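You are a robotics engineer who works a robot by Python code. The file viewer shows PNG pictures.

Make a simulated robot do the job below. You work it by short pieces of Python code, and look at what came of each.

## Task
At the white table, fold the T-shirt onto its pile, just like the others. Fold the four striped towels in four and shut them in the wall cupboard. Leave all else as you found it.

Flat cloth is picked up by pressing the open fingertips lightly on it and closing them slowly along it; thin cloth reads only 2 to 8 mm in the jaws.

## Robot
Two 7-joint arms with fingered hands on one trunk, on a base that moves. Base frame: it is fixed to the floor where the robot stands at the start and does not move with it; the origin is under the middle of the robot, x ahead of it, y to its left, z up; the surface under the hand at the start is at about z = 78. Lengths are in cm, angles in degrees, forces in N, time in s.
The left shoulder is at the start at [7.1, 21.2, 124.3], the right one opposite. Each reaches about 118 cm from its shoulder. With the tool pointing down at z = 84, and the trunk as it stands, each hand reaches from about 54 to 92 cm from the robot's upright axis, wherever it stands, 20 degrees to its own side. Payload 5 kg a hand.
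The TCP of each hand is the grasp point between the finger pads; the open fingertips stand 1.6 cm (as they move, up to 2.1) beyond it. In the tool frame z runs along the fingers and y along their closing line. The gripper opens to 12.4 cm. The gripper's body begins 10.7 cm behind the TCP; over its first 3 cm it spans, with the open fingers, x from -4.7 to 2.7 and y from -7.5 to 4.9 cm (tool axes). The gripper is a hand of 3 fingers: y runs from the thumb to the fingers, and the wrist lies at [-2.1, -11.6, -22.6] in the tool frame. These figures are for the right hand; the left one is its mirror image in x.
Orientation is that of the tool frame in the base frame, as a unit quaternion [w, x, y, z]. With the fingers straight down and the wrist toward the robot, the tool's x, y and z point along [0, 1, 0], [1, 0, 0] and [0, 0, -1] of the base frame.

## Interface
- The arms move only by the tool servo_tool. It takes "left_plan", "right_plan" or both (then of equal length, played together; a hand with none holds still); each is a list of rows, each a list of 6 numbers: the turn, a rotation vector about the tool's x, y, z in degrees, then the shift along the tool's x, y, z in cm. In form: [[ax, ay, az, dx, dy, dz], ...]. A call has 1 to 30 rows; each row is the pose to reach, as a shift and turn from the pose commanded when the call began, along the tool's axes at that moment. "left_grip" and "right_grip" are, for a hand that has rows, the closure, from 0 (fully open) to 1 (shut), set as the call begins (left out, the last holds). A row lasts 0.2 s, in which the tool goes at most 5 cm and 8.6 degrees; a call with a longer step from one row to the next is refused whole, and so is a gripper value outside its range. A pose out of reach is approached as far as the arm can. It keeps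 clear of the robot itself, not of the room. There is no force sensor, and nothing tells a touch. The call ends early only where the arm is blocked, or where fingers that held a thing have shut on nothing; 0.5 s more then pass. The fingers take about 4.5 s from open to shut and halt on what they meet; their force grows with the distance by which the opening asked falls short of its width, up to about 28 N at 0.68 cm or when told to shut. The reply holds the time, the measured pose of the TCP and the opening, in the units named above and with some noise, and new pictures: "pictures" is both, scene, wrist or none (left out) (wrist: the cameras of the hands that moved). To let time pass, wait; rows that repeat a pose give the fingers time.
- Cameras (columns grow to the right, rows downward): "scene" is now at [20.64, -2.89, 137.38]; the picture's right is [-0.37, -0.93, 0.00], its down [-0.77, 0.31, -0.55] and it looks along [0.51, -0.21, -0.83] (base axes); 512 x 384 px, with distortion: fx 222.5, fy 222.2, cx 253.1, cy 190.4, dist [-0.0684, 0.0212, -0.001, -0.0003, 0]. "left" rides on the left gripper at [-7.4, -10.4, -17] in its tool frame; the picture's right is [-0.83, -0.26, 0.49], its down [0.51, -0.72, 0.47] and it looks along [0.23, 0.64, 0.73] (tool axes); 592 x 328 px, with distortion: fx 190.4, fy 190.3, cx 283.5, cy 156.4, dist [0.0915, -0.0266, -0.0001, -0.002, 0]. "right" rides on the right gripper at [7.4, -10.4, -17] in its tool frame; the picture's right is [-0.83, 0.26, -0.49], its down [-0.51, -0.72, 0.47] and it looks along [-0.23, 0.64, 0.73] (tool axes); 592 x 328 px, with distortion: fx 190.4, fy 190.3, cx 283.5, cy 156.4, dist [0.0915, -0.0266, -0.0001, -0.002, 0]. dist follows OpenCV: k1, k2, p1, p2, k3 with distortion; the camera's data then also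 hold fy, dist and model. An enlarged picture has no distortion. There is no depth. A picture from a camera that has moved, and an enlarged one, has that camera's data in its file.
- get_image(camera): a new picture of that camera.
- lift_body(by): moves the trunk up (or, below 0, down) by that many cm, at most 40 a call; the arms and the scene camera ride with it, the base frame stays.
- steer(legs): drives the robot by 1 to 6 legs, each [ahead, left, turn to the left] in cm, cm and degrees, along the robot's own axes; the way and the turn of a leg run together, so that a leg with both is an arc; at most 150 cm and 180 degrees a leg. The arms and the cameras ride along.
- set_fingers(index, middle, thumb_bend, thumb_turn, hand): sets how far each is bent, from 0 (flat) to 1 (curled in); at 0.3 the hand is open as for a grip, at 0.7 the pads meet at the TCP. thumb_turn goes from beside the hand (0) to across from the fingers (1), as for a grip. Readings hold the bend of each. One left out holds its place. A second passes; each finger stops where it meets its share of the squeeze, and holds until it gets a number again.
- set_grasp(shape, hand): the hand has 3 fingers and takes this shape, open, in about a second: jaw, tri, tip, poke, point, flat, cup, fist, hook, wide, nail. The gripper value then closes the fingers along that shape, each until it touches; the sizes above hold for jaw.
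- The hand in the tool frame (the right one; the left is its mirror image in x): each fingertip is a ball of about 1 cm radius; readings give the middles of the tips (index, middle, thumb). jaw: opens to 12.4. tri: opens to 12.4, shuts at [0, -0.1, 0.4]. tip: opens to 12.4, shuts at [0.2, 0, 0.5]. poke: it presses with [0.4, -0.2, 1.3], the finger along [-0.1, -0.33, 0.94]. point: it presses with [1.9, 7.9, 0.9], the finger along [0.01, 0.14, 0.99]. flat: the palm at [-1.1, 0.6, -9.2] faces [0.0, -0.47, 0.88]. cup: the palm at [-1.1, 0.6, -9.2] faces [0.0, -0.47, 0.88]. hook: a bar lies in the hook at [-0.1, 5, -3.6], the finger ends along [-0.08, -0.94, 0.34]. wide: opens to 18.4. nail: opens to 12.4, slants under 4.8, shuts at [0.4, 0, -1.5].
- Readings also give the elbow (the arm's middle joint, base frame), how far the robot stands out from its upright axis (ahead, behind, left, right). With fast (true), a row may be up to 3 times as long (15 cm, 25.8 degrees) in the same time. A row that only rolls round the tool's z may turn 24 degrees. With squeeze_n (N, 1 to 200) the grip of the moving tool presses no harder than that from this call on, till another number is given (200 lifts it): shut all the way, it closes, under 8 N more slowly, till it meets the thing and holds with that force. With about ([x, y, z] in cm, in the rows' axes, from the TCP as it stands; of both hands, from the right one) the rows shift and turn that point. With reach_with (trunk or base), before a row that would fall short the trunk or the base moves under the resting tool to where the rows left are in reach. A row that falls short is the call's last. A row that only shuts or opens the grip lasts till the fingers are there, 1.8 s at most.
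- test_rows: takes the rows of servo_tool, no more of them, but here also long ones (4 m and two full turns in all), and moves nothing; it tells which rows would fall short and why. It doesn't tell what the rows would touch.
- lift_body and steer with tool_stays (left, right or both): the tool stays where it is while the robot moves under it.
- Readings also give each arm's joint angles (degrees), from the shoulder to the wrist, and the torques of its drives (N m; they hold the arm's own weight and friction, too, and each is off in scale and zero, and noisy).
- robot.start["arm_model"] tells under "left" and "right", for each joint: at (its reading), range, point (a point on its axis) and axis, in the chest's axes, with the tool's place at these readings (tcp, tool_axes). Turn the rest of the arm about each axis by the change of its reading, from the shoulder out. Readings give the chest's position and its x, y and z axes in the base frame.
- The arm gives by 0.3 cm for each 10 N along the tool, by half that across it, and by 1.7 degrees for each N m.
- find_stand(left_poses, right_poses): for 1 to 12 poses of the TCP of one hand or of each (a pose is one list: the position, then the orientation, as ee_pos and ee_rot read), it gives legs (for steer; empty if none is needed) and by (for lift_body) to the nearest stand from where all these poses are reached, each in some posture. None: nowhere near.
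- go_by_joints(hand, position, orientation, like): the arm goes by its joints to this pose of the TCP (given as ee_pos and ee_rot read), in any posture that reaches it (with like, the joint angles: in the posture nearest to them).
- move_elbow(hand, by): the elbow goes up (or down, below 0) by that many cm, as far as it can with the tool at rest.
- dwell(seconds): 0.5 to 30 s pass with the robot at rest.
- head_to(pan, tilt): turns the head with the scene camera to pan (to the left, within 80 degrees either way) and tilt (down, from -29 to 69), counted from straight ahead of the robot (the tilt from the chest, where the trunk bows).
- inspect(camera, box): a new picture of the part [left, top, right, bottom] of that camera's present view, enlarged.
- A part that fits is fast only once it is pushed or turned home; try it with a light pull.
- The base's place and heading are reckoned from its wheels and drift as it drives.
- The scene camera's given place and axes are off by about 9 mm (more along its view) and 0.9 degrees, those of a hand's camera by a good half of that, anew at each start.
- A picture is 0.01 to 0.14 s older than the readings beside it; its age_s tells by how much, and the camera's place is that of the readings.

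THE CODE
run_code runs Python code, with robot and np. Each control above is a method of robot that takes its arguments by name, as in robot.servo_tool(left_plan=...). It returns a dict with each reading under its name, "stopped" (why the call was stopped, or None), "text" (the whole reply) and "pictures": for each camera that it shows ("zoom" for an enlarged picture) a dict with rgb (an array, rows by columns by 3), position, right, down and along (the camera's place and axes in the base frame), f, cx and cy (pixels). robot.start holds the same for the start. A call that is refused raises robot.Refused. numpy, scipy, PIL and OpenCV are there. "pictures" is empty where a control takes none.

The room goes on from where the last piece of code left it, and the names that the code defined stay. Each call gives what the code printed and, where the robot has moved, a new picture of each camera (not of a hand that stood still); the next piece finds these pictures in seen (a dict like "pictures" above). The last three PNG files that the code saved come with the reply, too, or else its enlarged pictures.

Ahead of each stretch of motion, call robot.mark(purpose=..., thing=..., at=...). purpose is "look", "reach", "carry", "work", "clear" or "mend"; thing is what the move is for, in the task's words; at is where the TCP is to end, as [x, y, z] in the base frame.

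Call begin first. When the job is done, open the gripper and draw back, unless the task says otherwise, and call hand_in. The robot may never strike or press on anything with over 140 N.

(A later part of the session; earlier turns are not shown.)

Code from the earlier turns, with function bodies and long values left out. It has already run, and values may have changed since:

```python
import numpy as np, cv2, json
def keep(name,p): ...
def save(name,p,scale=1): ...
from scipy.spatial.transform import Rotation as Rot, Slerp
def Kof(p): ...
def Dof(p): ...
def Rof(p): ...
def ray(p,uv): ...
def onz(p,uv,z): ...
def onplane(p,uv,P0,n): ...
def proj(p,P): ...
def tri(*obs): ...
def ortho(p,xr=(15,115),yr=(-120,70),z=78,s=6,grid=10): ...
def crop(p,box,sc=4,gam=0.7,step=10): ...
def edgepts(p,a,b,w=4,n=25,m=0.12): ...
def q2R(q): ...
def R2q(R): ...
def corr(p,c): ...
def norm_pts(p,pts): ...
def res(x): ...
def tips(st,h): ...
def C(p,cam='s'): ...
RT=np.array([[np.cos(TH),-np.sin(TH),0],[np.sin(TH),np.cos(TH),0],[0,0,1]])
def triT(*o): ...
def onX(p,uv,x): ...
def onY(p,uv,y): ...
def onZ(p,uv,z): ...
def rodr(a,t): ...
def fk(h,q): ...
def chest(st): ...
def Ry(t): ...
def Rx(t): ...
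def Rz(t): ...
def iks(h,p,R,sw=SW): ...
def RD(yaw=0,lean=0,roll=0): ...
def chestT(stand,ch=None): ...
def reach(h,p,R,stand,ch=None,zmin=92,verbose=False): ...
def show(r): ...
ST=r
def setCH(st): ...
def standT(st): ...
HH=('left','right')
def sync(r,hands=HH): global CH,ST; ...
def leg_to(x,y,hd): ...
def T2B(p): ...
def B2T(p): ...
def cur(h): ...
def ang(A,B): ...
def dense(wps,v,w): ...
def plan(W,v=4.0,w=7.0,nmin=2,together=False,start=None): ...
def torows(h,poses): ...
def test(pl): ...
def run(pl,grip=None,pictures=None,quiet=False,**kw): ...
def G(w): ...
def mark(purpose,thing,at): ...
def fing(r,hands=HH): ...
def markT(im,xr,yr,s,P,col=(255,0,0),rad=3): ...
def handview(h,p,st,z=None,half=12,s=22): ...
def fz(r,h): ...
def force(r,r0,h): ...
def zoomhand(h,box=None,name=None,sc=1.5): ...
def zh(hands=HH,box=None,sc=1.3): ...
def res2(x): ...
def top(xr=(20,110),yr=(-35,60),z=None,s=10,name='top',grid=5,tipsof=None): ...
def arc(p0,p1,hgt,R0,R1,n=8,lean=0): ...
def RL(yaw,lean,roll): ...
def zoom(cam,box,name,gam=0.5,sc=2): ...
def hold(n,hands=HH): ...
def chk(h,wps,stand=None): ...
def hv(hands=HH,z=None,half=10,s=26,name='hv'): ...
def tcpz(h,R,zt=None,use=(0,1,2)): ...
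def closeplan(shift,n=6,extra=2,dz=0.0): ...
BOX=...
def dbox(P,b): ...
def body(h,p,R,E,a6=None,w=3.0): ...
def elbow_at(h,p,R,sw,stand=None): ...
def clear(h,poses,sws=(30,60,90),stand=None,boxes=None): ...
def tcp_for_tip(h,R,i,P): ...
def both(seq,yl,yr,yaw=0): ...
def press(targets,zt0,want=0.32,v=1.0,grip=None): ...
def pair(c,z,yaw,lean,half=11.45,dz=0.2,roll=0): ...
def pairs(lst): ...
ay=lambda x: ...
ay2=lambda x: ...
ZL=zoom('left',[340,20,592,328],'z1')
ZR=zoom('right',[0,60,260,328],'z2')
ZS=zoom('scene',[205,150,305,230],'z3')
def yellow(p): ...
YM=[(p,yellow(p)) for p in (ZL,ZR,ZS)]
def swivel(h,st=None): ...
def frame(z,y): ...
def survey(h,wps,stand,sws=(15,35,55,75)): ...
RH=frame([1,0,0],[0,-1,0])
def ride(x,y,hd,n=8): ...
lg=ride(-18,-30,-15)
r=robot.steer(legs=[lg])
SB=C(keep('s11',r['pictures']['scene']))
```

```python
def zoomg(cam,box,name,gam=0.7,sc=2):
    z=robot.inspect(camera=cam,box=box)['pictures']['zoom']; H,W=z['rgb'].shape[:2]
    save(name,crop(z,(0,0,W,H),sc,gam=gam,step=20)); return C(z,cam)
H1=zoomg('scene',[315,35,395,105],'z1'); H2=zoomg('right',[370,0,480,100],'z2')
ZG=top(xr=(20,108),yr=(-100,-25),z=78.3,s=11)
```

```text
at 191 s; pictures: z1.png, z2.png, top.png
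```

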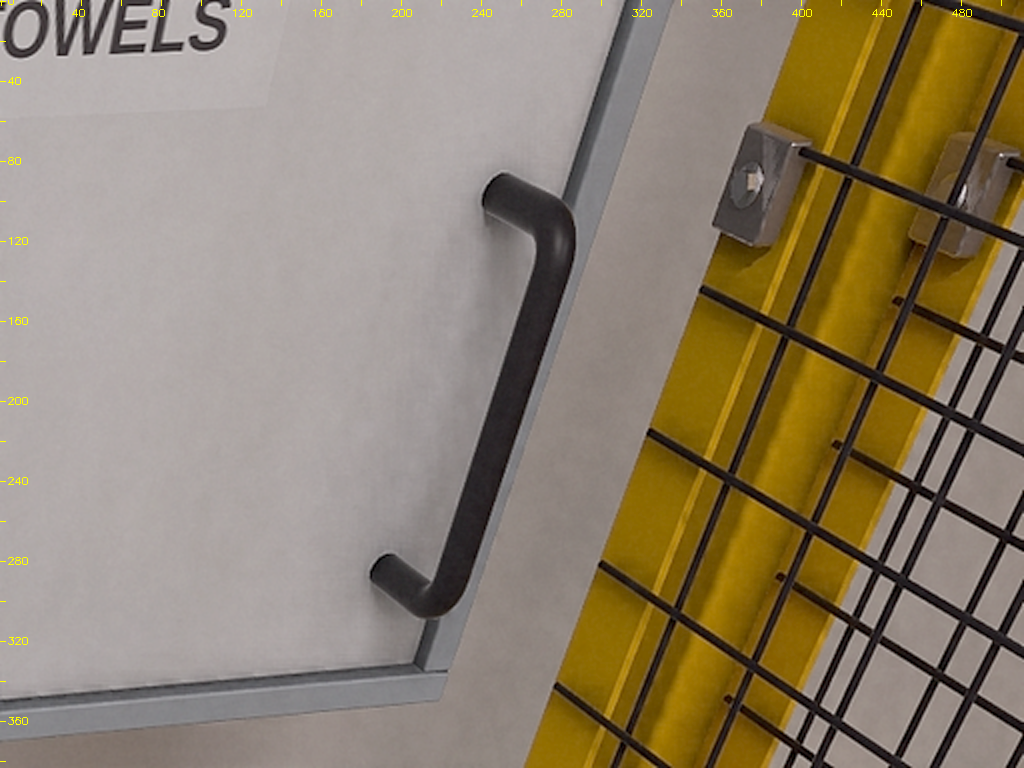

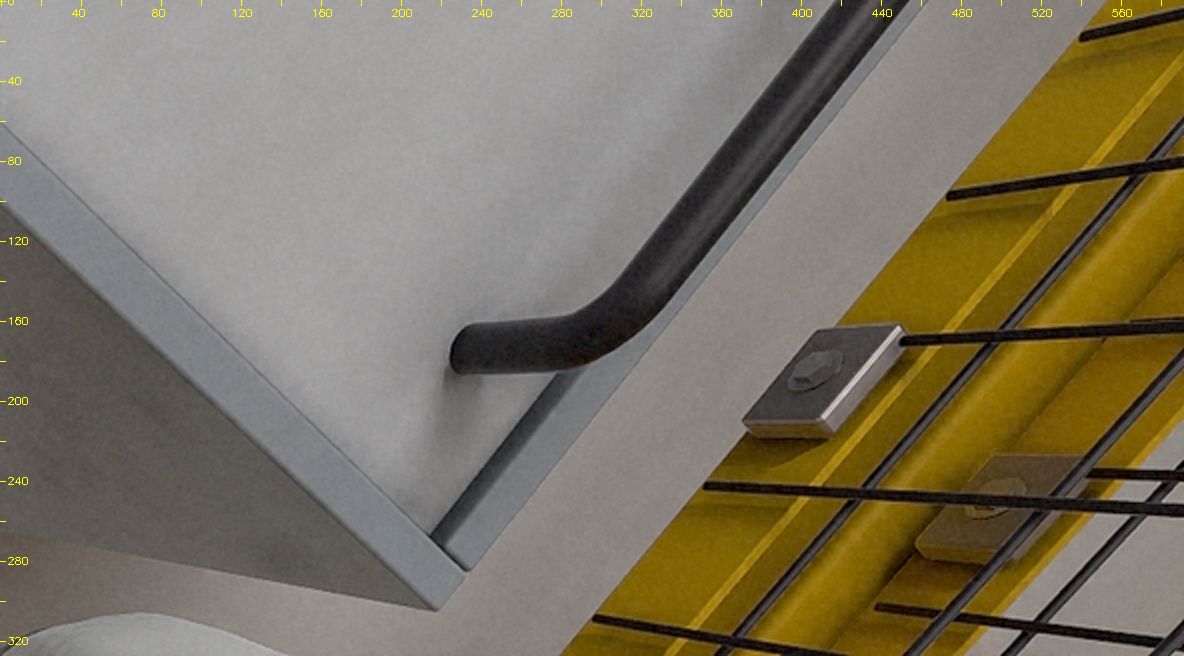

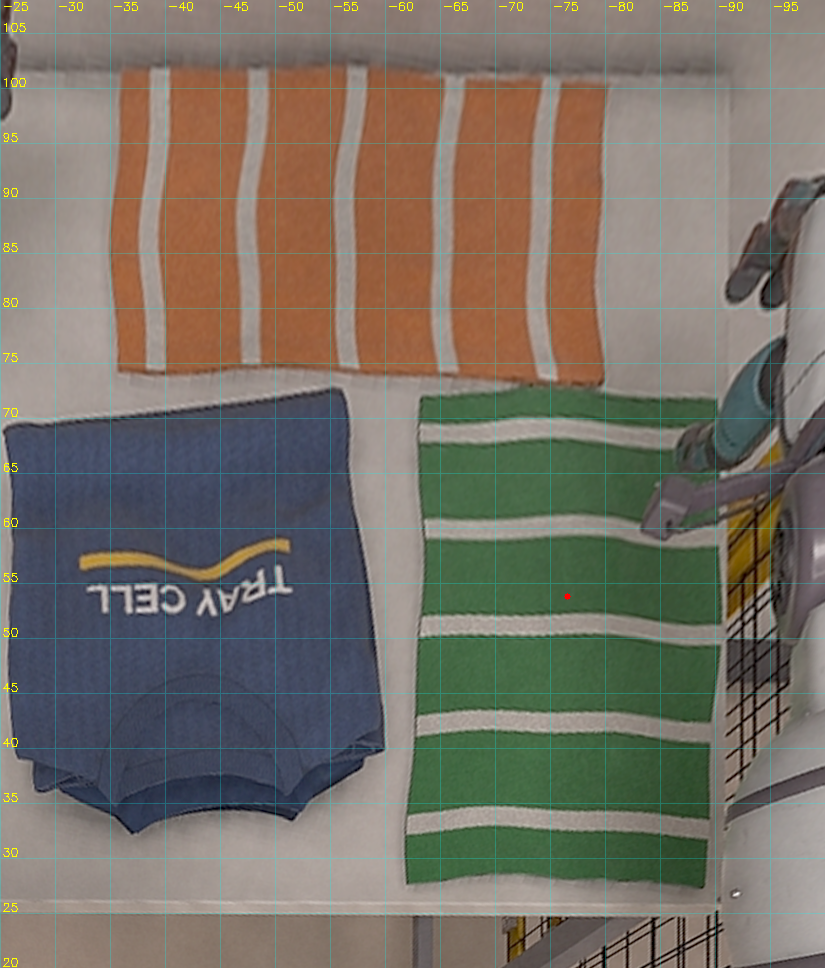

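```python
print('foot',triT((H1,(190,284)),(H2,(232,175))))
print('corner',triT((H1,(218.5,350)),(H2,(218,304))))
print('bend',triT((H1,(217,298)),(H2,(300,168))))
for uv in [(275,122),(250,205),(226,282)]: print(onY(H1,uv,-86.9))
for uv in [(435,0),(370,82),(322,143)]: print(onY(H2,uv,-86.9))
RHd=frame([np.cos(np.radians(-8)),np.sin(np.radians(-8)),0],[0,-1,0])
print(ang(cur('right')[1],RHd))
Rmid=Slerp([0,1],Rot.from_matrix([cur('right')[1],RHd]))(0.55).as_matrix()
WR=[((52,-80,113),Rmid),((57,-85.7,127.3),RHd)]
WL=[((62,-28,96),RD(-40,25)),((56,-33,97),RD(-50,22))]
pl=plan({'left':WL,'right':WR},v=4,together=True); clear('right',pl['right'],sws=(30,50,65)); test(pl); survey('right',pl['right'][::4],standT(ST),sws=(30,50,65))
```

```text
foot (array([ 68.4, -86.9, 121.9]), [0.18, 0.18])
corner (array([ 67.5, -90.4, 117.1]), [0.15, 0.15])
bend (array([ 64.8, -87. , 122.3]), [0.28, 0.28])
[ 64.99 -86.9  133.31]
[ 64.81 -86.9  128.43]
[ 64.71 -86.9  123.45]
[ 64.08 -86.9  129.33]
[ 64.08 -86.9  125.89]
[ 64.07 -86.9  123.18]
102.44644836899803
right {('fence', 65): (4.8, 12, 16)}
16 rows; every row is in reach
left fingertips at the last pose, as now bent (base frame): [[44.8, -51.4, 98.0], [46.9, -50.4, 98.0], [42.7, -44.6, 95.3]]
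right fingertips at the last pose, as now bent (base frame): [[28.8, -102.0, 128.2], [28.8, -102.0, 125.8], [31.9, -95.1, 127.4]]
   r [ 54. -77.  99.]  | 30: m45 E[-11. -71.  96.] cup15 | 50: m45 E[-12. -81. 102.] fen13 | 65: m45 E[-12. -87. 108.] fen7
   r [ 52. -78. 106.]  | 30: m39 E[-13. -71.  95.] cup16 | 50: m39 E[-15. -81. 102.] fen12 | 65: m39 E[-15. -87. 108.] fen6
   r [ 52. -80. 114.]  | 30: m35 E[-12. -72.  96.] fen15 | 50: m35 E[-14. -82. 102.] fen12 | 65: m35 E[-14. -88. 109.] fen6
   r [ 54. -83. 122.]  | 30: m38 E[ -7. -74.  99.] fen11 | 50: m32 E[ -8. -83. 106.] fen10 | 65: m19 E[ -8. -89. 113.] fen5
at 191 s; pictures: scene
```

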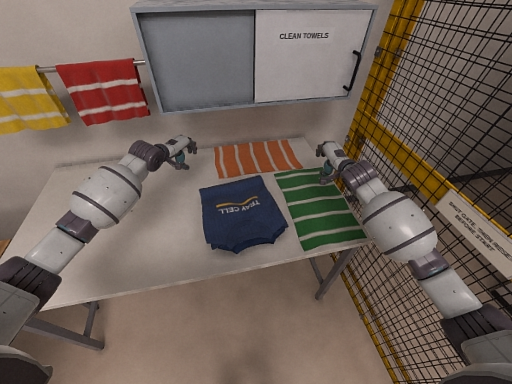

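```python
BOX['cupboard']=((67.5,-90.5,116.5),(105,-17.5,148))
mark('reach','wall cupboard door',(64.6,-86.9,127.6))
r=run(pl); print(swivel('right'))
H3=zoomg('right',[200,60,400,280],'z1')
im=crop(robot.inspect(camera='right',box=[200,60,400,280])['pictures']['zoom'],(0,0,592,328),2,step=0)
for u in proj(H3,T2B([[64.5,-86.9,z] for z in np.arange(122.5,134,1.5)])): cv2.circle(im,(int(u[0]*2+1),int(u[1]*2+1)),3,(255,0,0),-1)
save('z1',im)
```

```text
t=194.4 stopped=None base=[-26.03, -22.96, -31.6] chest=[-26.86, -22.48, 137.7] bow=8.2 travel=[-55.7, 0.6]
 left: T[ 55.91 -33.04  97.07] w=5.37 elbowT[ 17.  16. 109.] q=[40.1, 44.9, -40.2, 104.0, 49.5, -40.5, 5.2] tq=[28.28, 17.93, 15.2, 13.89, 0.18, 1.52, 0.34]
 right: T[ 56.94 -85.71 127.4 ] w=5.58 elbowT[  2. -62.  98.] q=[38.7, 5.5, 1.3, 101.7, -35.3, -50.1, 119.2] tq=[31.46, 4.15, 2.43, 13.78, -0.59, 1.08, -0.34]
6.0
at 194 s; pictures: scene, right, left, z1.png
```

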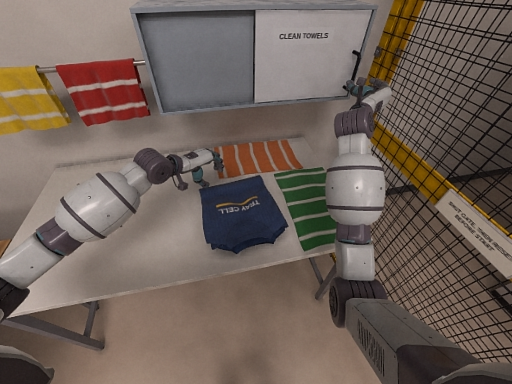

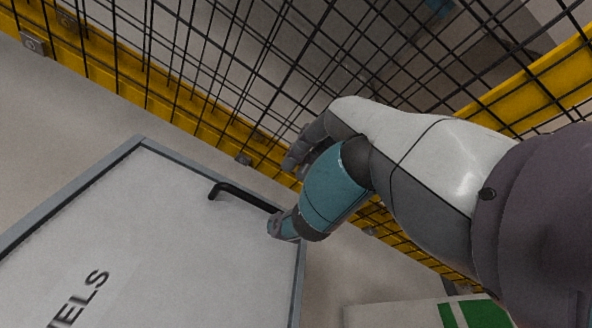

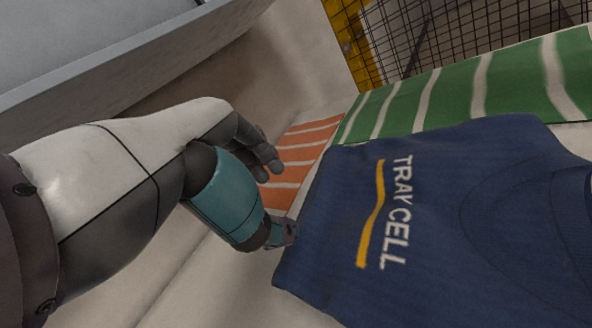

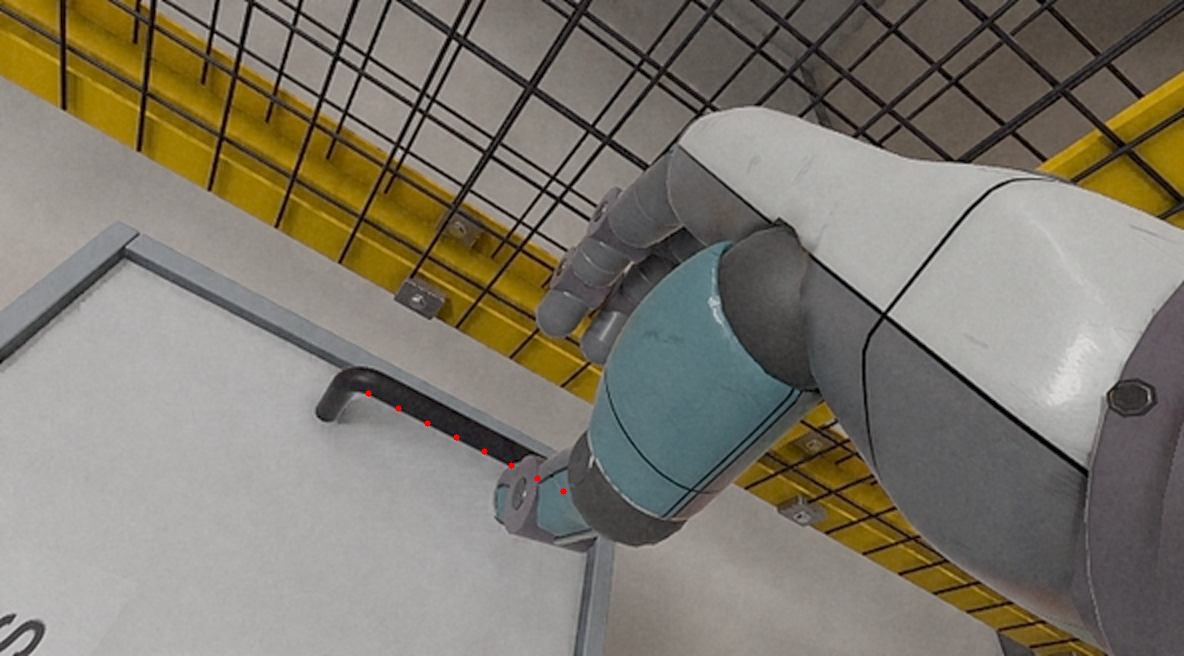

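```python
r=run(plan({'right':[((62,-86.9,127.8),RHd),((64.4,-87.3,127.8),RHd)]},v=2.5),grip={'right':G(4.2)},quiet=True)
r=run(hold(8,['right']),grip={'right':1},quiet=True,squeeze_n=20); fing(r,['right']); r0=r
mark('work','wall cupboard door',(64.4,-55.3,127.8))
r=run(plan({'right':[((64.4,-83.3,127.8),RHd)]},v=1.0)); fing(r,['right']); print(force(r,r0,'right')); zoom('scene',[230,0,400,120],'z1',gam=0.7);
```

```text
right err=[0.2  0.1  0.09] w=0.27 bend=[0.71, 0.71, 0.68, 1.0] tipz=[128.54 126.34 127.99] tool=[[0.65, 0.81, 0.39], [-1.55, 0.65, 0.46], [0.09, -1.23, 0.28]]
t=201.0 stopped=None base=[-26.03, -22.96, -31.6] chest=[-26.75, -22.49, 137.71] bow=8.3 travel=[-55.7, 0.6]
 left: T[ 56.02 -33.01  96.93] w=5.37 elbowT[ 17.  16. 109.] q=[40.1, 44.9, -40.3, 103.9, 49.5, -40.4, 5.1] tq=[29.16, 17.74, 15.81, 14.23, 0.06, 1.72, 0.28]
 right: T[ 64.65 -83.36 127.88] w=0.15 elbowT[  6. -68. 103.] q=[47.1, 13.3, -13.4, 90.2, -38.4, -55.5, 136.3] tq=[34.8, 5.48, 6.73, 15.67, -1.03, 0.13, -0.3]
 right err=[ 0.25 -0.06  0.08] w=0.15 bend=[0.7, 0.71, 0.69, 1.0] tipz=[128.53 126.3  127.91] tool=[[0.65, 0.81, 0.39], [-1.58, 0.83, 0.35], [0.02, -1.03, 0.28]]
[ 2.53 -2.43  1.61]
at 201 s; pictures: scene, right, z1.png
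```

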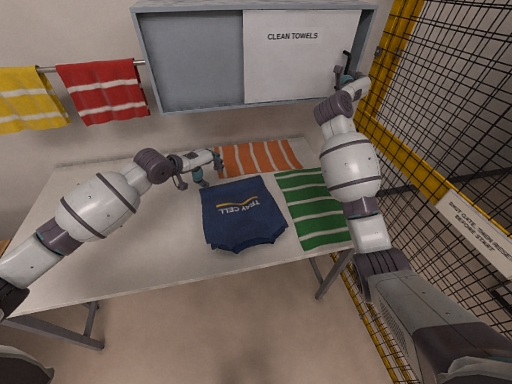

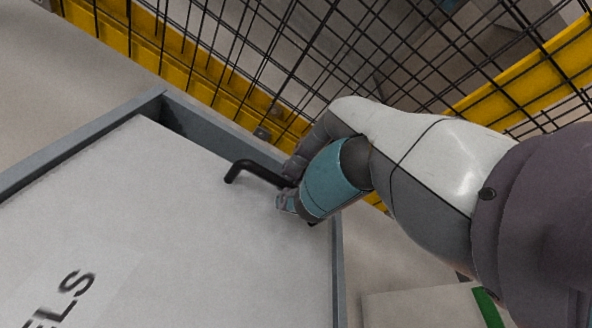

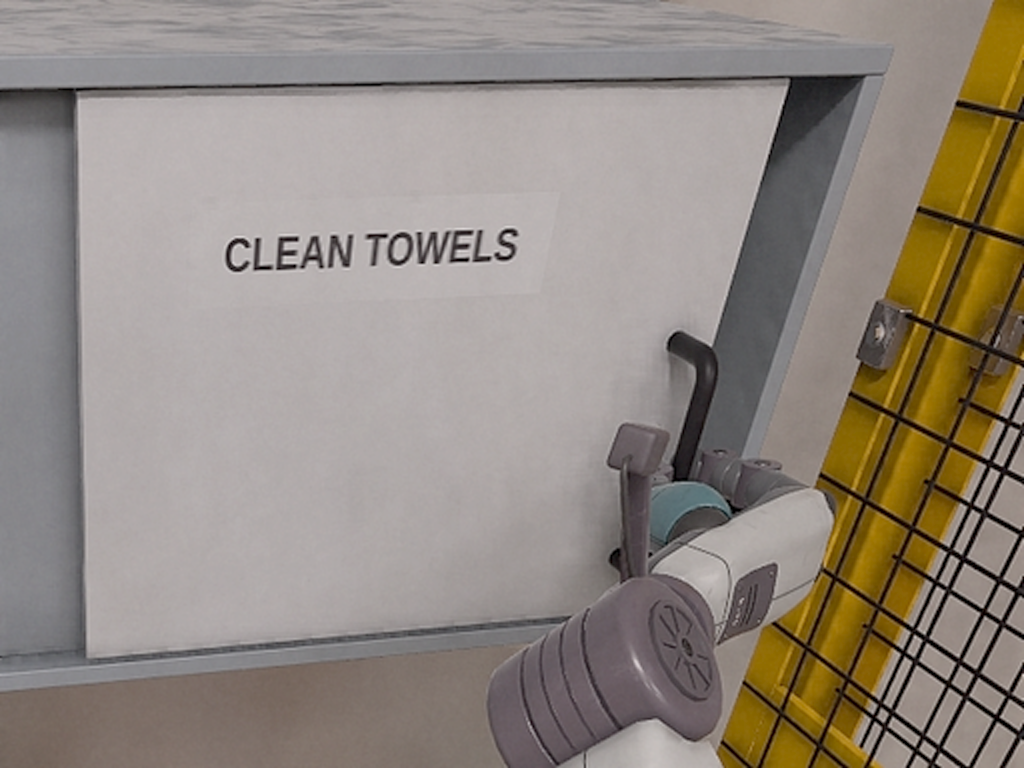

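```python
Rend=frame([np.cos(np.radians(4)),np.sin(np.radians(4)),0],[0,-1,0])
pl=plan({'right':[((64.6,-70,127.8),frame([1,0,0],[0,-1,0])),((64.6,-55.6,127.8),Rend)]},v=3); assert 'every row' in test(pl)['text']
r=run(pl,quiet=True); fing(r,['right']); print(force(r,r0,'right'))
mark('clear','wall cupboard door',(54,-57,126))
pl={'right':hold(6,['right'])['right']+plan({'right':[((58,-56,127.8),Rend)]},v=3)['right']}
r=run(pl,grip={'right':G(4.6)},squeeze_n=200); CI=zoomg('scene',[230,0,400,120],'z1',gam=0.55)
```

```text
11 rows; every row is in reach
right fingertips at the last pose, as now bent (base frame): [[46.0, -72.7, 128.6], [46.0, -72.7, 126.4], [46.3, -70.8, 127.9]]
 right err=[ 0.4  -0.08  0.01] w=0.12 bend=[0.7, 0.71, 0.69, 1.0] tipz=[128.46 126.34 127.83] tool=[[0.65, 0.81, 0.39], [-1.47, 0.69, 0.43], [0.02, -1.03, 0.28]]
[ 3.1  -8.36  3.96]
t=207.6 stopped=None base=[-26.03, -22.96, -31.6] chest=[-26.78, -22.53, 137.66] bow=8.3 travel=[-55.7, 0.6]
 left: T[ 55.95 -33.06  97.06] w=5.37 elbowT[ 17.  16. 109.] q=[40.2, 44.9, -40.2, 104.1, 49.5, -40.5, 5.2] tq=[28.97, 16.9, 15.57, 14.41, 0.01, 1.53, 0.37]
 right: T[ 57.94 -56.05 127.85] w=4.56 elbowT[  4. -65. 100.] q=[43.1, 11.7, -34.9, 110.1, -39.9, -73.0, 139.3] tq=[31.46, -3.15, 8.56, 12.3, -1.27, 0.98, -0.2]
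at 208 s; pictures: scene, right, z1.png
```

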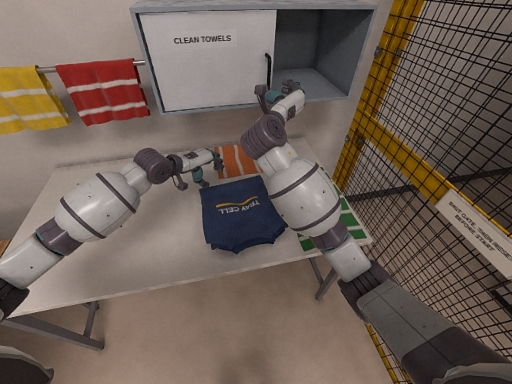

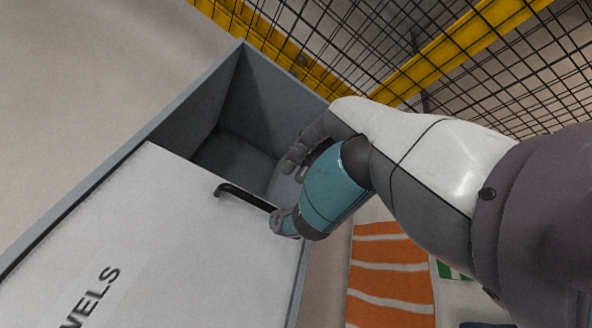

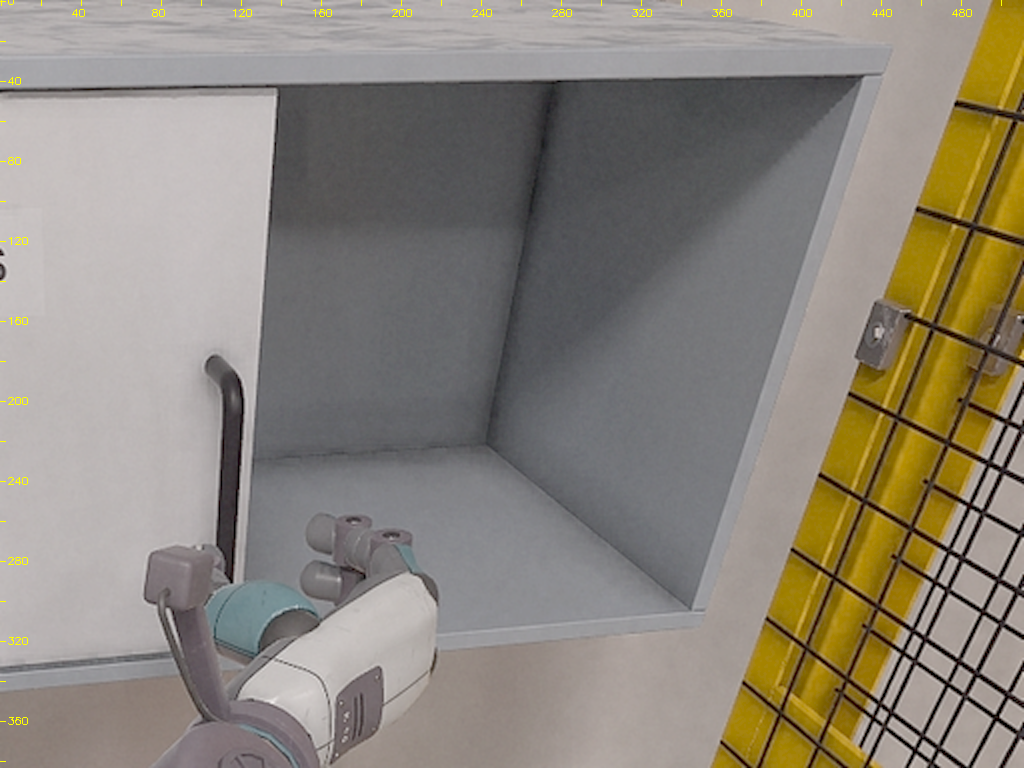

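```python
print('front floor corner',onX(CI,(346,305),67.8),'back corner',onZ(CI,(244,222),118.6),'top inner',onX(CI,(431,38),67.8),'door edge top',onX(CI,(138,45),68.5))
def towel_mask(p,col):
    a=p['rgb'].astype(np.float32); R_,G_,B_=a[...,0],a[...,1],a[...,2]; s=R_+G_+B_+1
    m={'green':(G_-R_)/s>0.04,'orange':((R_-B_)/s>0.18)&(G_/R_>0.42)&(G_/R_<0.7),'red':((R_-G_)/s>0.28)&(G_/R_<0.45),'yellow':((R_-B_)/s>0.3)&(G_/R_>0.68)}[col]
    return m
def outline(p,col,xr,yr,z,s=10):
    q=dict(p); m=towel_mask(p,col).astype(np.uint8)*255; q['rgb']=np.dstack([m]*3)
    o=ortho(q,xr,yr,z,s,0)[...,0]>128
    o=cv2.morphologyEx(o.astype(np.uint8),cv2.MORPH_OPEN,np.ones((3,3))); o=cv2.morphologyEx(o,cv2.MORPH_CLOSE,np.ones((3*s,3*s)))
    c=max(cv2.findContours(o,cv2.RETR_EXTERNAL,cv2.CHAIN_APPROX_NONE)[0],key=cv2.contourArea)[:,0]
    return np.c_[xr[1]-c[:,1]/s,yr[1]-c[:,0]/s]
og=outline(ZG,'green',(20,80),(-95,-57),78.4)
for x in (30,32,35,50,67,70): k=og[abs(og[:,0]-x)<0.15]; print(x,k[:,1].max().round(1),k[:,1].min().round(1))
for y in (-74,-76,-78): k=og[abs(og[:,1]-y)<0.15]; print(y,k[:,0].min().round(1),k[:,0].max().round(1))
stand=(-3,-21,-55)
survey('right',[((31,-75.5,80),RD(-90)),((31,-77,95),RD(-90,20)),((31,-72,88),RD(-90,30)),((31,-68,81.5),RD(-90,35))],stand); survey('left',[((70,-76.5,80),RD(-90)),((70,-78,95),RD(-90,45)),((70,-68,81.5),RD(-90,35)),((50,-75,80),RD(0))],stand)
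```

```text
front floor corner [ 67.8  -89.53 118.18] back corner [100.8  -89.24 118.6 ] top inner [ 67.8  -89.32 145.75] door edge top [ 68.5  -57.79 145.52]
code72:5: RuntimeWarning: divide by zero encountered in divide
  m={'green':(G_-R_)/s>0.04,'orange':((R_-B_)/s>0.18)&(G_/R_>0.42)&(G_/R_<0.7),'red':((R_-G_)/s>0.28)&(G_/R_<0.45),'yellow':((R_-B_)/s>0.3)&(G_/R_>0.68)}[col]
code72:5: RuntimeWarning: invalid value encountered in divide
  m={'green':(G_-R_)/s>0.04,'orange':((R_-B_)/s>0.18)&(G_/R_>0.42)&(G_/R_<0.7),'red':((R_-G_)/s>0.28)&(G_/R_<0.45),'yellow':((R_-B_)/s>0.3)&(G_/R_>0.68)}[col]
30 -61.9 -89.2
32 -61.9 -89.3
35 -62.2 -89.5
50 -63.3 -90.5
67 -63.1 -92.9
70 -63.2 -94.9
-74 28.2 72.6
-76 28.0 72.5
-78 27.9 72.3
   r [ 31. -76.  80.]  | 15: m19 E[-14. -54.  94.] pil10 | 35: m18 E[-15. -64. 100.] pil10 | 55: m20 E[-15. -71. 107.] pil10 | 75: m26 E[-11. -77. 117.] pil10
   r [ 31 -77  95]  | 15: m12 E[-12. -55.  95.] pil16 | 35: m5 E[-14. -66. 102.] pil16 | 55: m3 E[-13. -74. 111.] pil16 | 75: m5 E[-10. -78. 122.] fen15
   r [ 31 -72  88]  | 15: m13 E[-15. -55.  94.] pil6 | 35: m4 E[-13. -64. 101.] pil6 | 55: m-1 E[-10. -72. 109.] pil6 | 75: m-1 E[ -4. -75. 119.] pil6
   r [ 31. -68.  82.]  | 15: m11 E[-15. -55.  94.] pil-0 | 35: m2 E[-11. -63. 100.] pil-0 | 55: m-4 E[ -6. -69. 108.] pil-0 | 75: m-3 E[  1. -72. 116.] pil-0
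   l [ 70. -76.  80.]  | 15: m35 E[ 42. -32. 105.] cup6 | 35: m42 E[ 46. -29. 107.] cup5 | 55: m47 E[ 50. -27. 110.] cup3 | 75: m47 E[ 54. -26. 114.] cup1
   l [ 70 -78  95]  | 15: m36 E[ 39. -25.  99.] pil5 | 35: m47 E[ 45. -19. 101.] cup6 | 55: m50 E[ 50. -16. 105.] cup5 | 75: m16 E[ 55. -14. 111.] cup2
   l [ 70. -68.  82.]  | 15: m34 E[ 36. -21.  95.] pil-0 | 35: m45 E[ 40. -15.  97.] pil1 | 55: m55 E[ 46. -11. 101.] pil1 | 75: m36 E[ 51.  -9. 106.] pil1
   l [ 50 -75  80]  | 15: m20 E[ 33. -29.  97.] pil3 | 35: m18 E[ 41. -29. 101.] pil7 | 55: m19 E[ 47. -30. 108.] pil10 | 75: m25 E[ 51. -32. 116.] cup9
at 208 s; pictures: none, as the robot has not moved
```

```python
def rel(pose,stand_to,stand_from=None):
    """the pose to take now so that it becomes `pose` after driving to stand_to"""
    s=stand_from or standT(ST); p,R=pose; d=Rz(np.radians(s[2]-stand_to[2]))
    return d@(np.array(p,float)-[stand_to[0],stand_to[1],0])+[s[0],s[1],0],d@R
stand=(-3,-21,-55)
pr=rel(((31,-75,93),RD(-90,10)),stand); pL=rel(((66,-74,94),RD(-90,32)),stand); print(pr[0],pL[0])
Rm=Slerp([0,1],Rot.from_matrix([cur('right')[1],pr[1]]))(0.4).as_matrix()
pl=plan({'right':[((50,-55,116),Rm),pr],'left':[(0.5*(cur('left')[0]+pL[0]),RD(-50,28)),pL]},v=4,w=7.5,together=True); clear('right',pl['right'],sws=(10,40,60)); clear('left',pl['left'],sws=(40,60,75)); assert 'every row' in test(pl)['text']
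mark('reach','green striped towel',(30.7,-75.6,80))
r=run(pl,grip={'left':G(5),'right':G(5)}); lg=ride(*stand)
```

```text
[ 42.46 -48.88  93.  ] [ 68.58 -25.57  94.  ]
right {}
left {}
14 rows; every row is in reach
left fingertips at the last pose, as now bent (base frame): [[58.9, -47.7, 95.6], [61.0, -46.7, 95.6], [57.1, -41.4, 91.8]]
right fingertips at the last pose, as now bent (base frame): [[28.7, -61.6, 93.2], [26.4, -62.6, 93.2], [25.2, -56.0, 92.2]]
t=210.9 stopped=None base=[-26.03, -22.96, -31.6] chest=[-26.87, -22.48, 137.66] bow=8.2 travel=[-55.7, 0.6]
 left: T[ 68.46 -25.63  94.12] w=4.98 elbowT[ 19.  16. 110.] q=[44.2, 44.7, -41.2, 81.4, 88.1, -24.3, -36.4] tq=[32.86, 19.56, 15.53, 14.19, 0.45, 1.38, 0.32]
 right: T[ 42.43 -48.94  93.04] w=4.89 elbowT[  1. -69. 101.] q=[43.4, 18.5, -56.3, 108.0, -9.0, -110.0, 81.2] tq=[28.03, -1.18, 12.06, 12.66, -1.24, 0.12, 0.02]
left ends at [ 66. -74.  94.]
right ends at [ 31. -75.  93.]
{('left', 'cupboard'): (1.3, np.float64(1.0)), ('left', 'pile'): (6.4, np.float64(0.12)), ('right', 'pile'): (5.0, np.float64(0.12))}
at 211 s; pictures: scene, right, left
```

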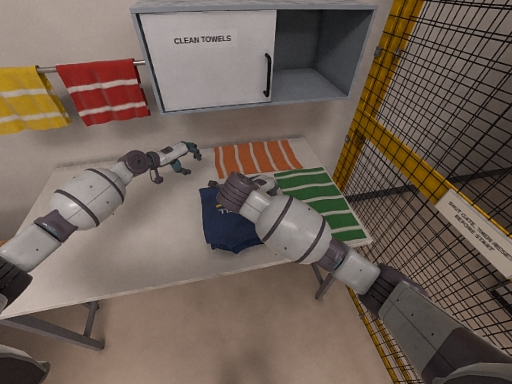

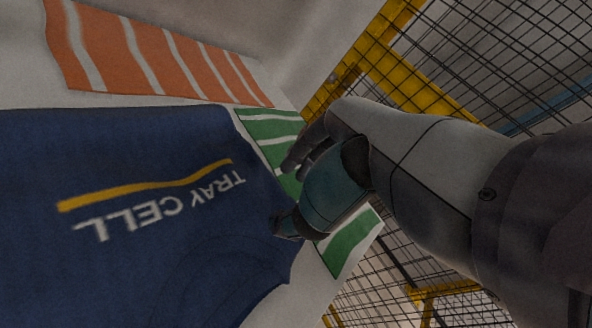

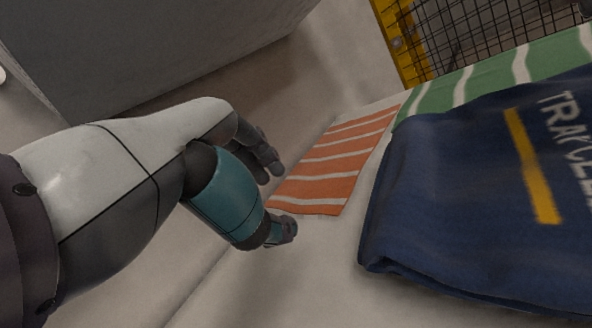

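```python
p,R=cur('left'); r=run(plan({'left':[(p+[-0.5,0,-3],R)]},v=2),quiet=True); lg=ride(*stand)
r=robot.steer(legs=[lg]); sync(r); show(r); print(standT(r),swivel('left'),swivel('right'))
ZG=top(xr=(20,80),yr=(-100,-50),z=78.4,s=14)
Rg=RD(-90,1.5)
pl=plan({'left':[((69.5,-76.4,82.5),Rg)],'right':[((30.9,-75.6,82.5),Rg)]},v=3,together=True); clear('left',pl['left'],sws=(swivel('left'),swivel('left')+15)); test(pl)
```

```text
left ends at [ 66. -74.  91.]
right ends at [ 31. -75.  93.]
{('left', 'cupboard'): (3.5, np.float64(1.0)), ('left', 'pile'): (3.3, np.float64(0.12)), ('right', 'pile'): (5.1, np.float64(0.25))}
t=214.6 stopped=None base=[-8.64, -19.9, -73.3] chest=[-8.93, -18.89, 137.67] bow=8.3 travel=[-55.7, 0.6]
 left: T[ 64.47 -75.89  91.01] w=4.98 elbowT[ 54. -12. 109.] q=[42.7, 43.6, -41.4, 79.6, 91.2, -22.8, -41.2] tq=[31.53, 19.41, 16.14, 14.43, 0.69, 1.15, 0.27]
 right: T[ 29.86 -76.26  92.97] w=4.89 elbowT[-14. -64. 101.] q=[43.4, 18.5, -56.2, 108.2, -9.0, -110.0, 81.3] tq=[28.16, -2.74, 11.51, 12.38, -1.25, -0.21, -0.08]
(np.float64(-2.557112010454253), np.float64(-21.543462538923276), np.float64(-56.599999999999994)) 70.0 32.0
left {('cupboard', np.float64(70.0)): (0.6, 5, 12), ('cupboard', np.float64(85.0)): (-1.3, 5, 12)}
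6 rows; every row is in reach
left fingertips at the last pose, as now bent (base frame): [[42.9, -96.1, 82.2], [45.0, -96.9, 82.2], [45.6, -89.7, 82.1]]
right fingertips at the last pose, as now bent (base frame): [[7.7, -84.8, 82.2], [5.3, -84.2, 82.2], [8.9, -77.8, 82.2]]
at 215 s; pictures: scene, right, left, top.png
```

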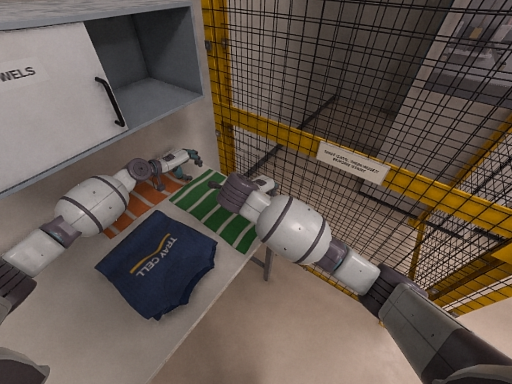

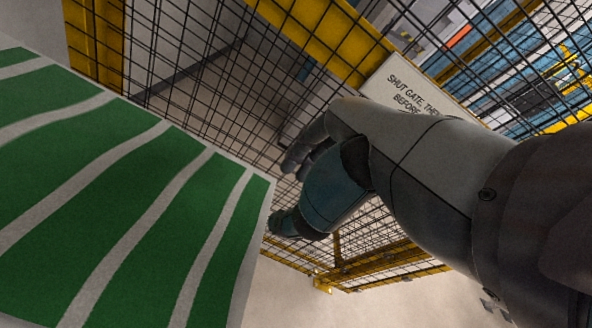

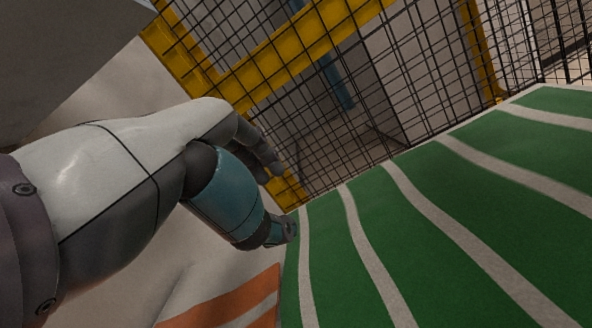

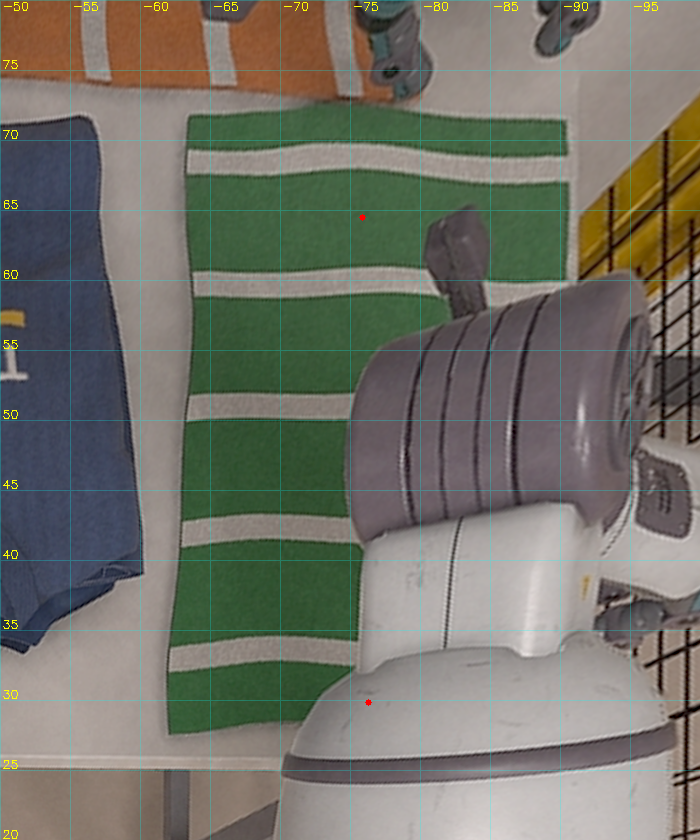

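```python
r=robot.move_elbow(hand='left',by=-10); sync(r,['left']); print(swivel('left'))
pl=plan({'left':[((69.5,-76.8,82.2),Rg)],'right':[((30.9,-75.7,82.4),Rg)]},v=3,together=True); clear('left',pl['left'],sws=(swivel('left'),swivel('left')+15)); assert 'every row' in test(pl)['text']
r=run(pl); fing(r); print(swivel('left'),swivel('right')); hv(z=78.45,half=16,s=16)
```

```text
35.0
left {('cupboard', np.float64(35.0)): (4.8, 5, 12), ('cupboard', np.float64(50.0)): (3.2, 5, 12)}
6 rows; every row is in reach
left fingertips at the last pose, as now bent (base frame): [[42.7, -96.5, 81.8], [44.9, -97.3, 81.8], [45.5, -90.1, 81.7]]
right fingertips at the last pose, as now bent (base frame): [[7.7, -84.9, 82.1], [5.3, -84.3, 82.1], [8.8, -77.9, 82.1]]
t=218.1 stopped=None base=[-8.63, -19.89, -73.3] chest=[-8.94, -18.79, 137.66] bow=8.3 travel=[-55.7, 0.6]
 left: T[ 69.47 -76.77  82.22] w=4.98 elbowT[ 48. -27. 106.] q=[49.4, 22.9, -21.0, 56.1, 52.1, -59.4, -35.9] tq=[38.05, 12.97, 8.61, 19.09, 0.73, 0.89, 0.2]
 right: T[ 30.84 -75.61  82.46] w=4.89 elbowT[-15. -61.  98.] q=[38.6, 17.2, -54.4, 98.8, -4.4, -99.4, 82.6] tq=[27.28, -1.23, 11.0, 14.31, -1.11, -0.01, -0.05]
 left err=[-0.03  0.03  0.02] w=4.98 bend=[0.54, 0.54, 0.54, 1.0] tipz=[81.78 81.8  81.76] tool=[[-0.87, 3.43, 0.53], [1.51, 3.52, 0.51], [0.0, -3.66, 0.36]]
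 right err=[-0.06  0.09  0.06] w=4.89 bend=[0.54, 0.54, 0.54, 1.0] tipz=[82.08 82.05 82.07] tool=[[0.91, 3.46, 0.48], [-1.67, 3.46, 0.49], [-0.01, -3.57, 0.29]]
39.0 29.0
at 218 s; pictures: scene, right, left, hv.png
```

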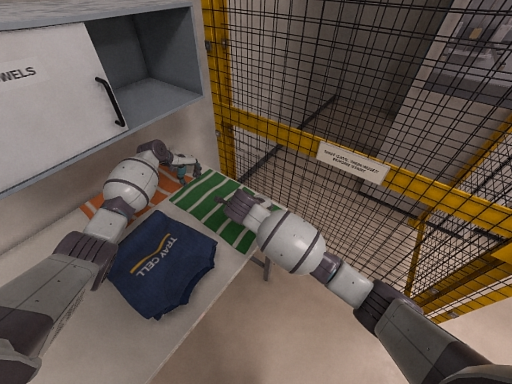

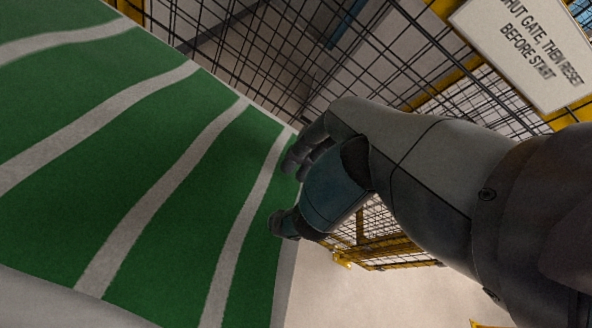

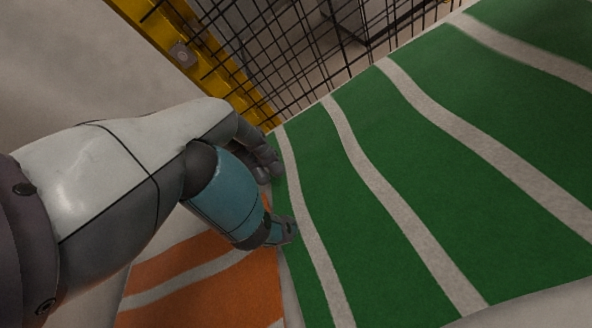

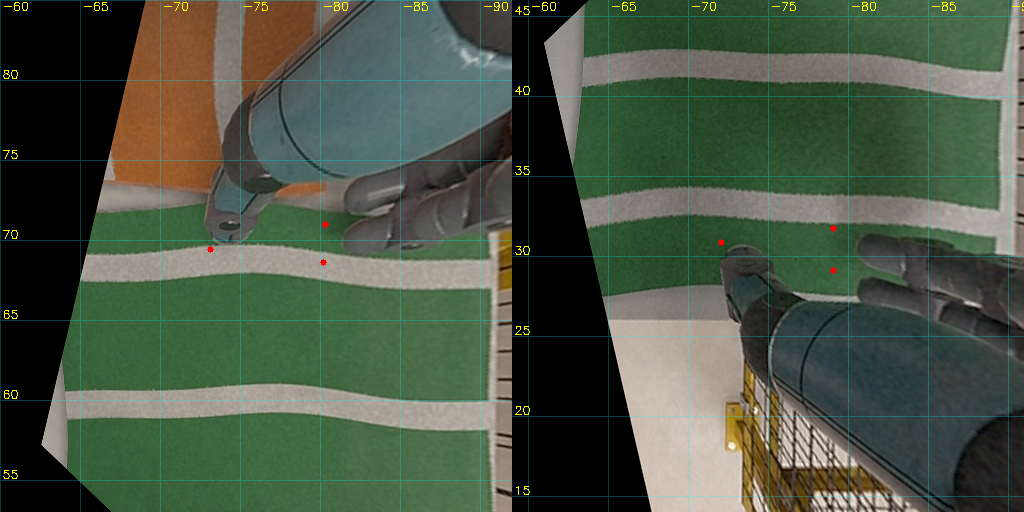

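```python
r=press({'left':((69.3,-76.9),Rg),'right':((30.8,-75.6),Rg)},{'left':79.1,'right':79.35})
r=run(hold(12),grip={'left':1,'right':1},quiet=True); fing(r); save('zh0',np.hstack([zoomhand(h,None,sc=1.3) for h in HH]))
mark('work','green striped towel',(69.5,-75,81.3))
WL=[((69.5,-77.3,83),RD(-90,10)),((69.7,-81,89),RD(-90,30)),((69.7,-87,92.8),RD(-90,42))]
WR=[((30.7,-76,83.2),RD(-90,7)),((30.5,-80,89.2),RD(-90,20)),((30.5,-86,93),RD(-90,28))]
pl=plan({'left':WL,'right':WR},v=2.5,w=6,together=True); clear('left',pl['left'],sws=(35,55)); clear('right',pl['right'],sws=(20,45)); t=test(pl)
```

```text
tip heights [-0.44 -0.42 -0.46]
  tip heights [-0.39 -0.4  -0.38]
 left err=[-0.01  0.07  0.37] w=5.01 bend=[0.54, 0.54, 0.54, 1.0] tipz=[79.5  79.5  79.51] tool=[[-0.79, 3.52, 0.51], [1.51, 3.52, 0.51], [-0.11, -3.48, 0.32]]
 right err=[-0.01  0.11  0.38] w=4.89 bend=[0.54, 0.54, 0.54, 1.0] tipz=[79.74 79.71 79.75] tool=[[0.91, 3.46, 0.48], [-1.67, 3.46, 0.49], [0.01, -3.58, 0.27]]
 left err=[-0.02  0.09  0.4 ] w=0.0 bend=[0.7, 0.72, 0.67, 1.0] tipz=[79.54 79.55 79.48] tool=[[-0.84, 0.33, 0.42], [1.55, 0.22, 0.41], [0.03, -1.74, 0.42]]
 right err=[0.02 0.07 0.42] w=0.0 bend=[0.69, 0.71, 0.69, 1.0] tipz=[79.71 79.75 79.69] tool=[[0.85, 0.4, 0.47], [-1.6, 0.24, 0.41], [0.02, -1.59, 0.43]]
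left {('table', 35): (5.4, 0, 6), ('cupboard', 55): (3.9, 2, 12), ('table', 55): (5.4, 0, 6)}
right {('table', 20): (5.6, 0, 6), ('table', 45): (5.6, 0, 6)}
9 rows; every row is in reach
left fingertips at the last pose, as now bent (base frame): [[40.8, -103.7, 92.7], [43.1, -104.2, 92.7], [42.0, -102.4, 91.4]]
right fingertips at the last pose, as now bent (base frame): [[5.1, -91.9, 92.9], [2.8, -91.1, 92.9], [4.8, -89.9, 92.0]]
at 224 s; pictures: scene, right, left, zh0.png
```

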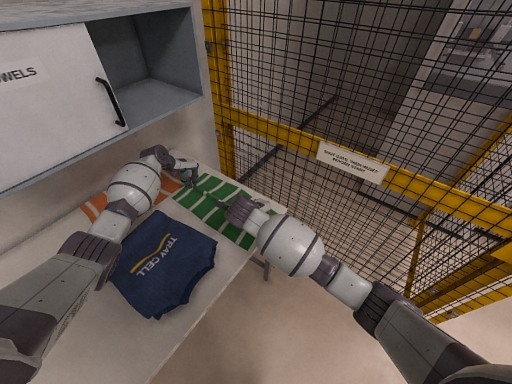

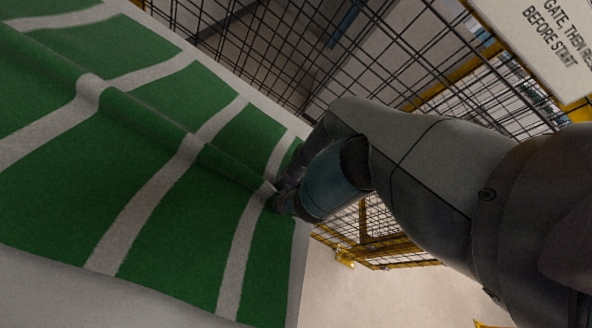

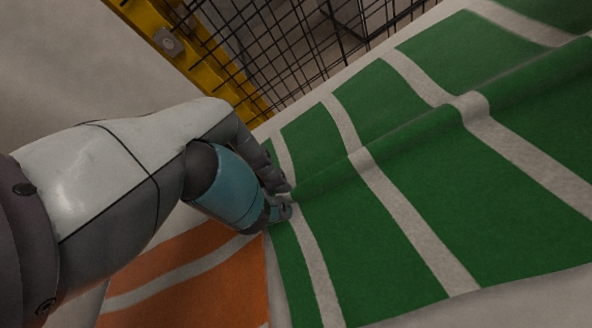

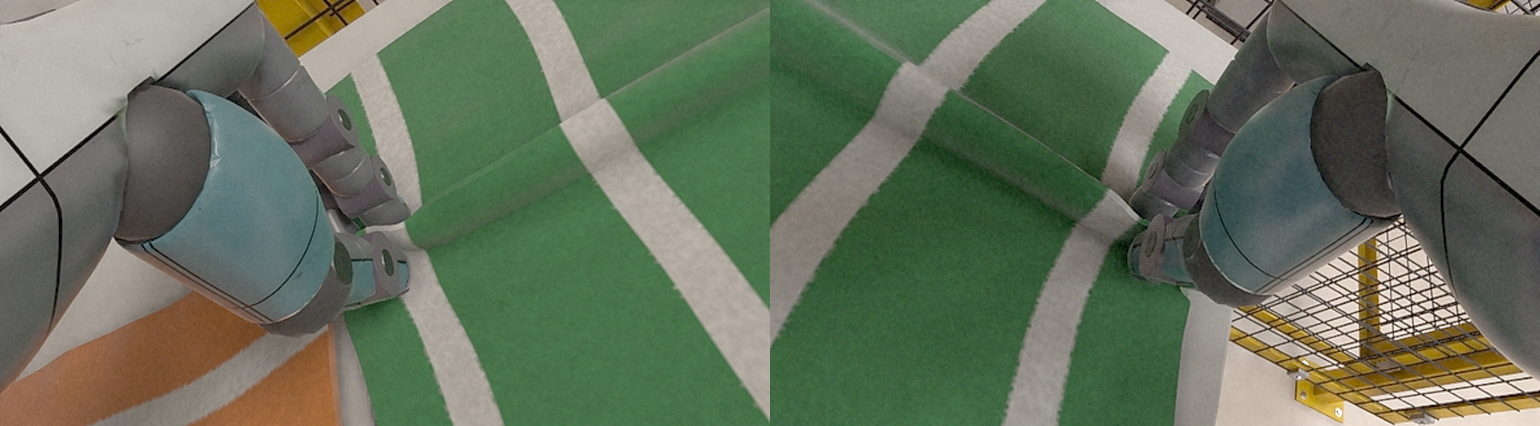

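```python
WL=[((69.5,-77.3,83),RD(-90,10)),((69.7,-80.5,89),RD(-90,28)),((69.7,-86.5,93.5),RD(-90,40))]
WR=[((30.7,-76,83.2),RD(-90,7)),((30.5,-79.5,89.2),RD(-90,20)),((30.5,-85.5,93.7),RD(-90,28))]
pl=plan({'left':WL,'right':WR},v=2.5,w=6,together=True); clear('left',pl['left'],sws=(35,55)); assert 'every row' in test(pl)['text']
r=run(pl); fing(r); zh(box=[150,0,592,328]); zoom('right',[0,0,330,328],'z1',gam=0.7);
```

```text
left {('cupboard', 35): (5.4, 6, 9), ('table', 35): (5.3, 0, 6), ('cupboard', 55): (3.5, 7, 12), ('table', 55): (5.3, 0, 6)}
9 rows; every row is in reach
left fingertips at the last pose, as now bent (base frame): [[40.9, -103.2, 93.4], [43.2, -103.7, 93.3], [42.2, -101.9, 92.1]]
right fingertips at the last pose, as now bent (base frame): [[5.2, -91.4, 93.6], [2.9, -90.6, 93.6], [5.0, -89.5, 92.7]]
t=226.4 stopped=None base=[-8.62, -19.89, -73.3] chest=[-8.93, -18.78, 137.68] bow=8.3 travel=[-55.7, 0.6]
 left: T[ 69.66 -86.46  93.55] w=0.0 elbowT[ 44. -29. 103.] q=[45.7, 16.3, -5.1, 57.6, 80.2, -41.7, -67.0] tq=[38.75, 13.19, 7.29, 20.81, 1.1, 1.33, 0.14]
 right: T[ 30.5  -85.53  93.89] w=0.0 elbowT[-16. -67. 103.] q=[46.9, 21.7, -61.5, 101.1, -21.7, -100.1, 83.2] tq=[29.61, 1.59, 12.88, 12.37, -1.85, -0.64, -0.16]
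 left err=[-0.04  0.04  0.05] w=0.0 bend=[0.69, 0.71, 0.67, 1.0] tipz=[93.43 93.43 92.17] tool=[[-0.79, 0.5, 0.58], [1.53, 0.33, 0.44], [-0.06, -1.59, 0.46]]
 right err=[-0.   -0.03  0.19] w=0.0 bend=[0.69, 0.71, 0.69, 1.0] tipz=[93.65 93.69 92.86] tool=[[0.77, 0.5, 0.54], [-1.39, 0.47, 0.47], [-0.08, -1.5, 0.37]]
at 227 s; pictures: scene, right, left, zh.png, z1.png
```

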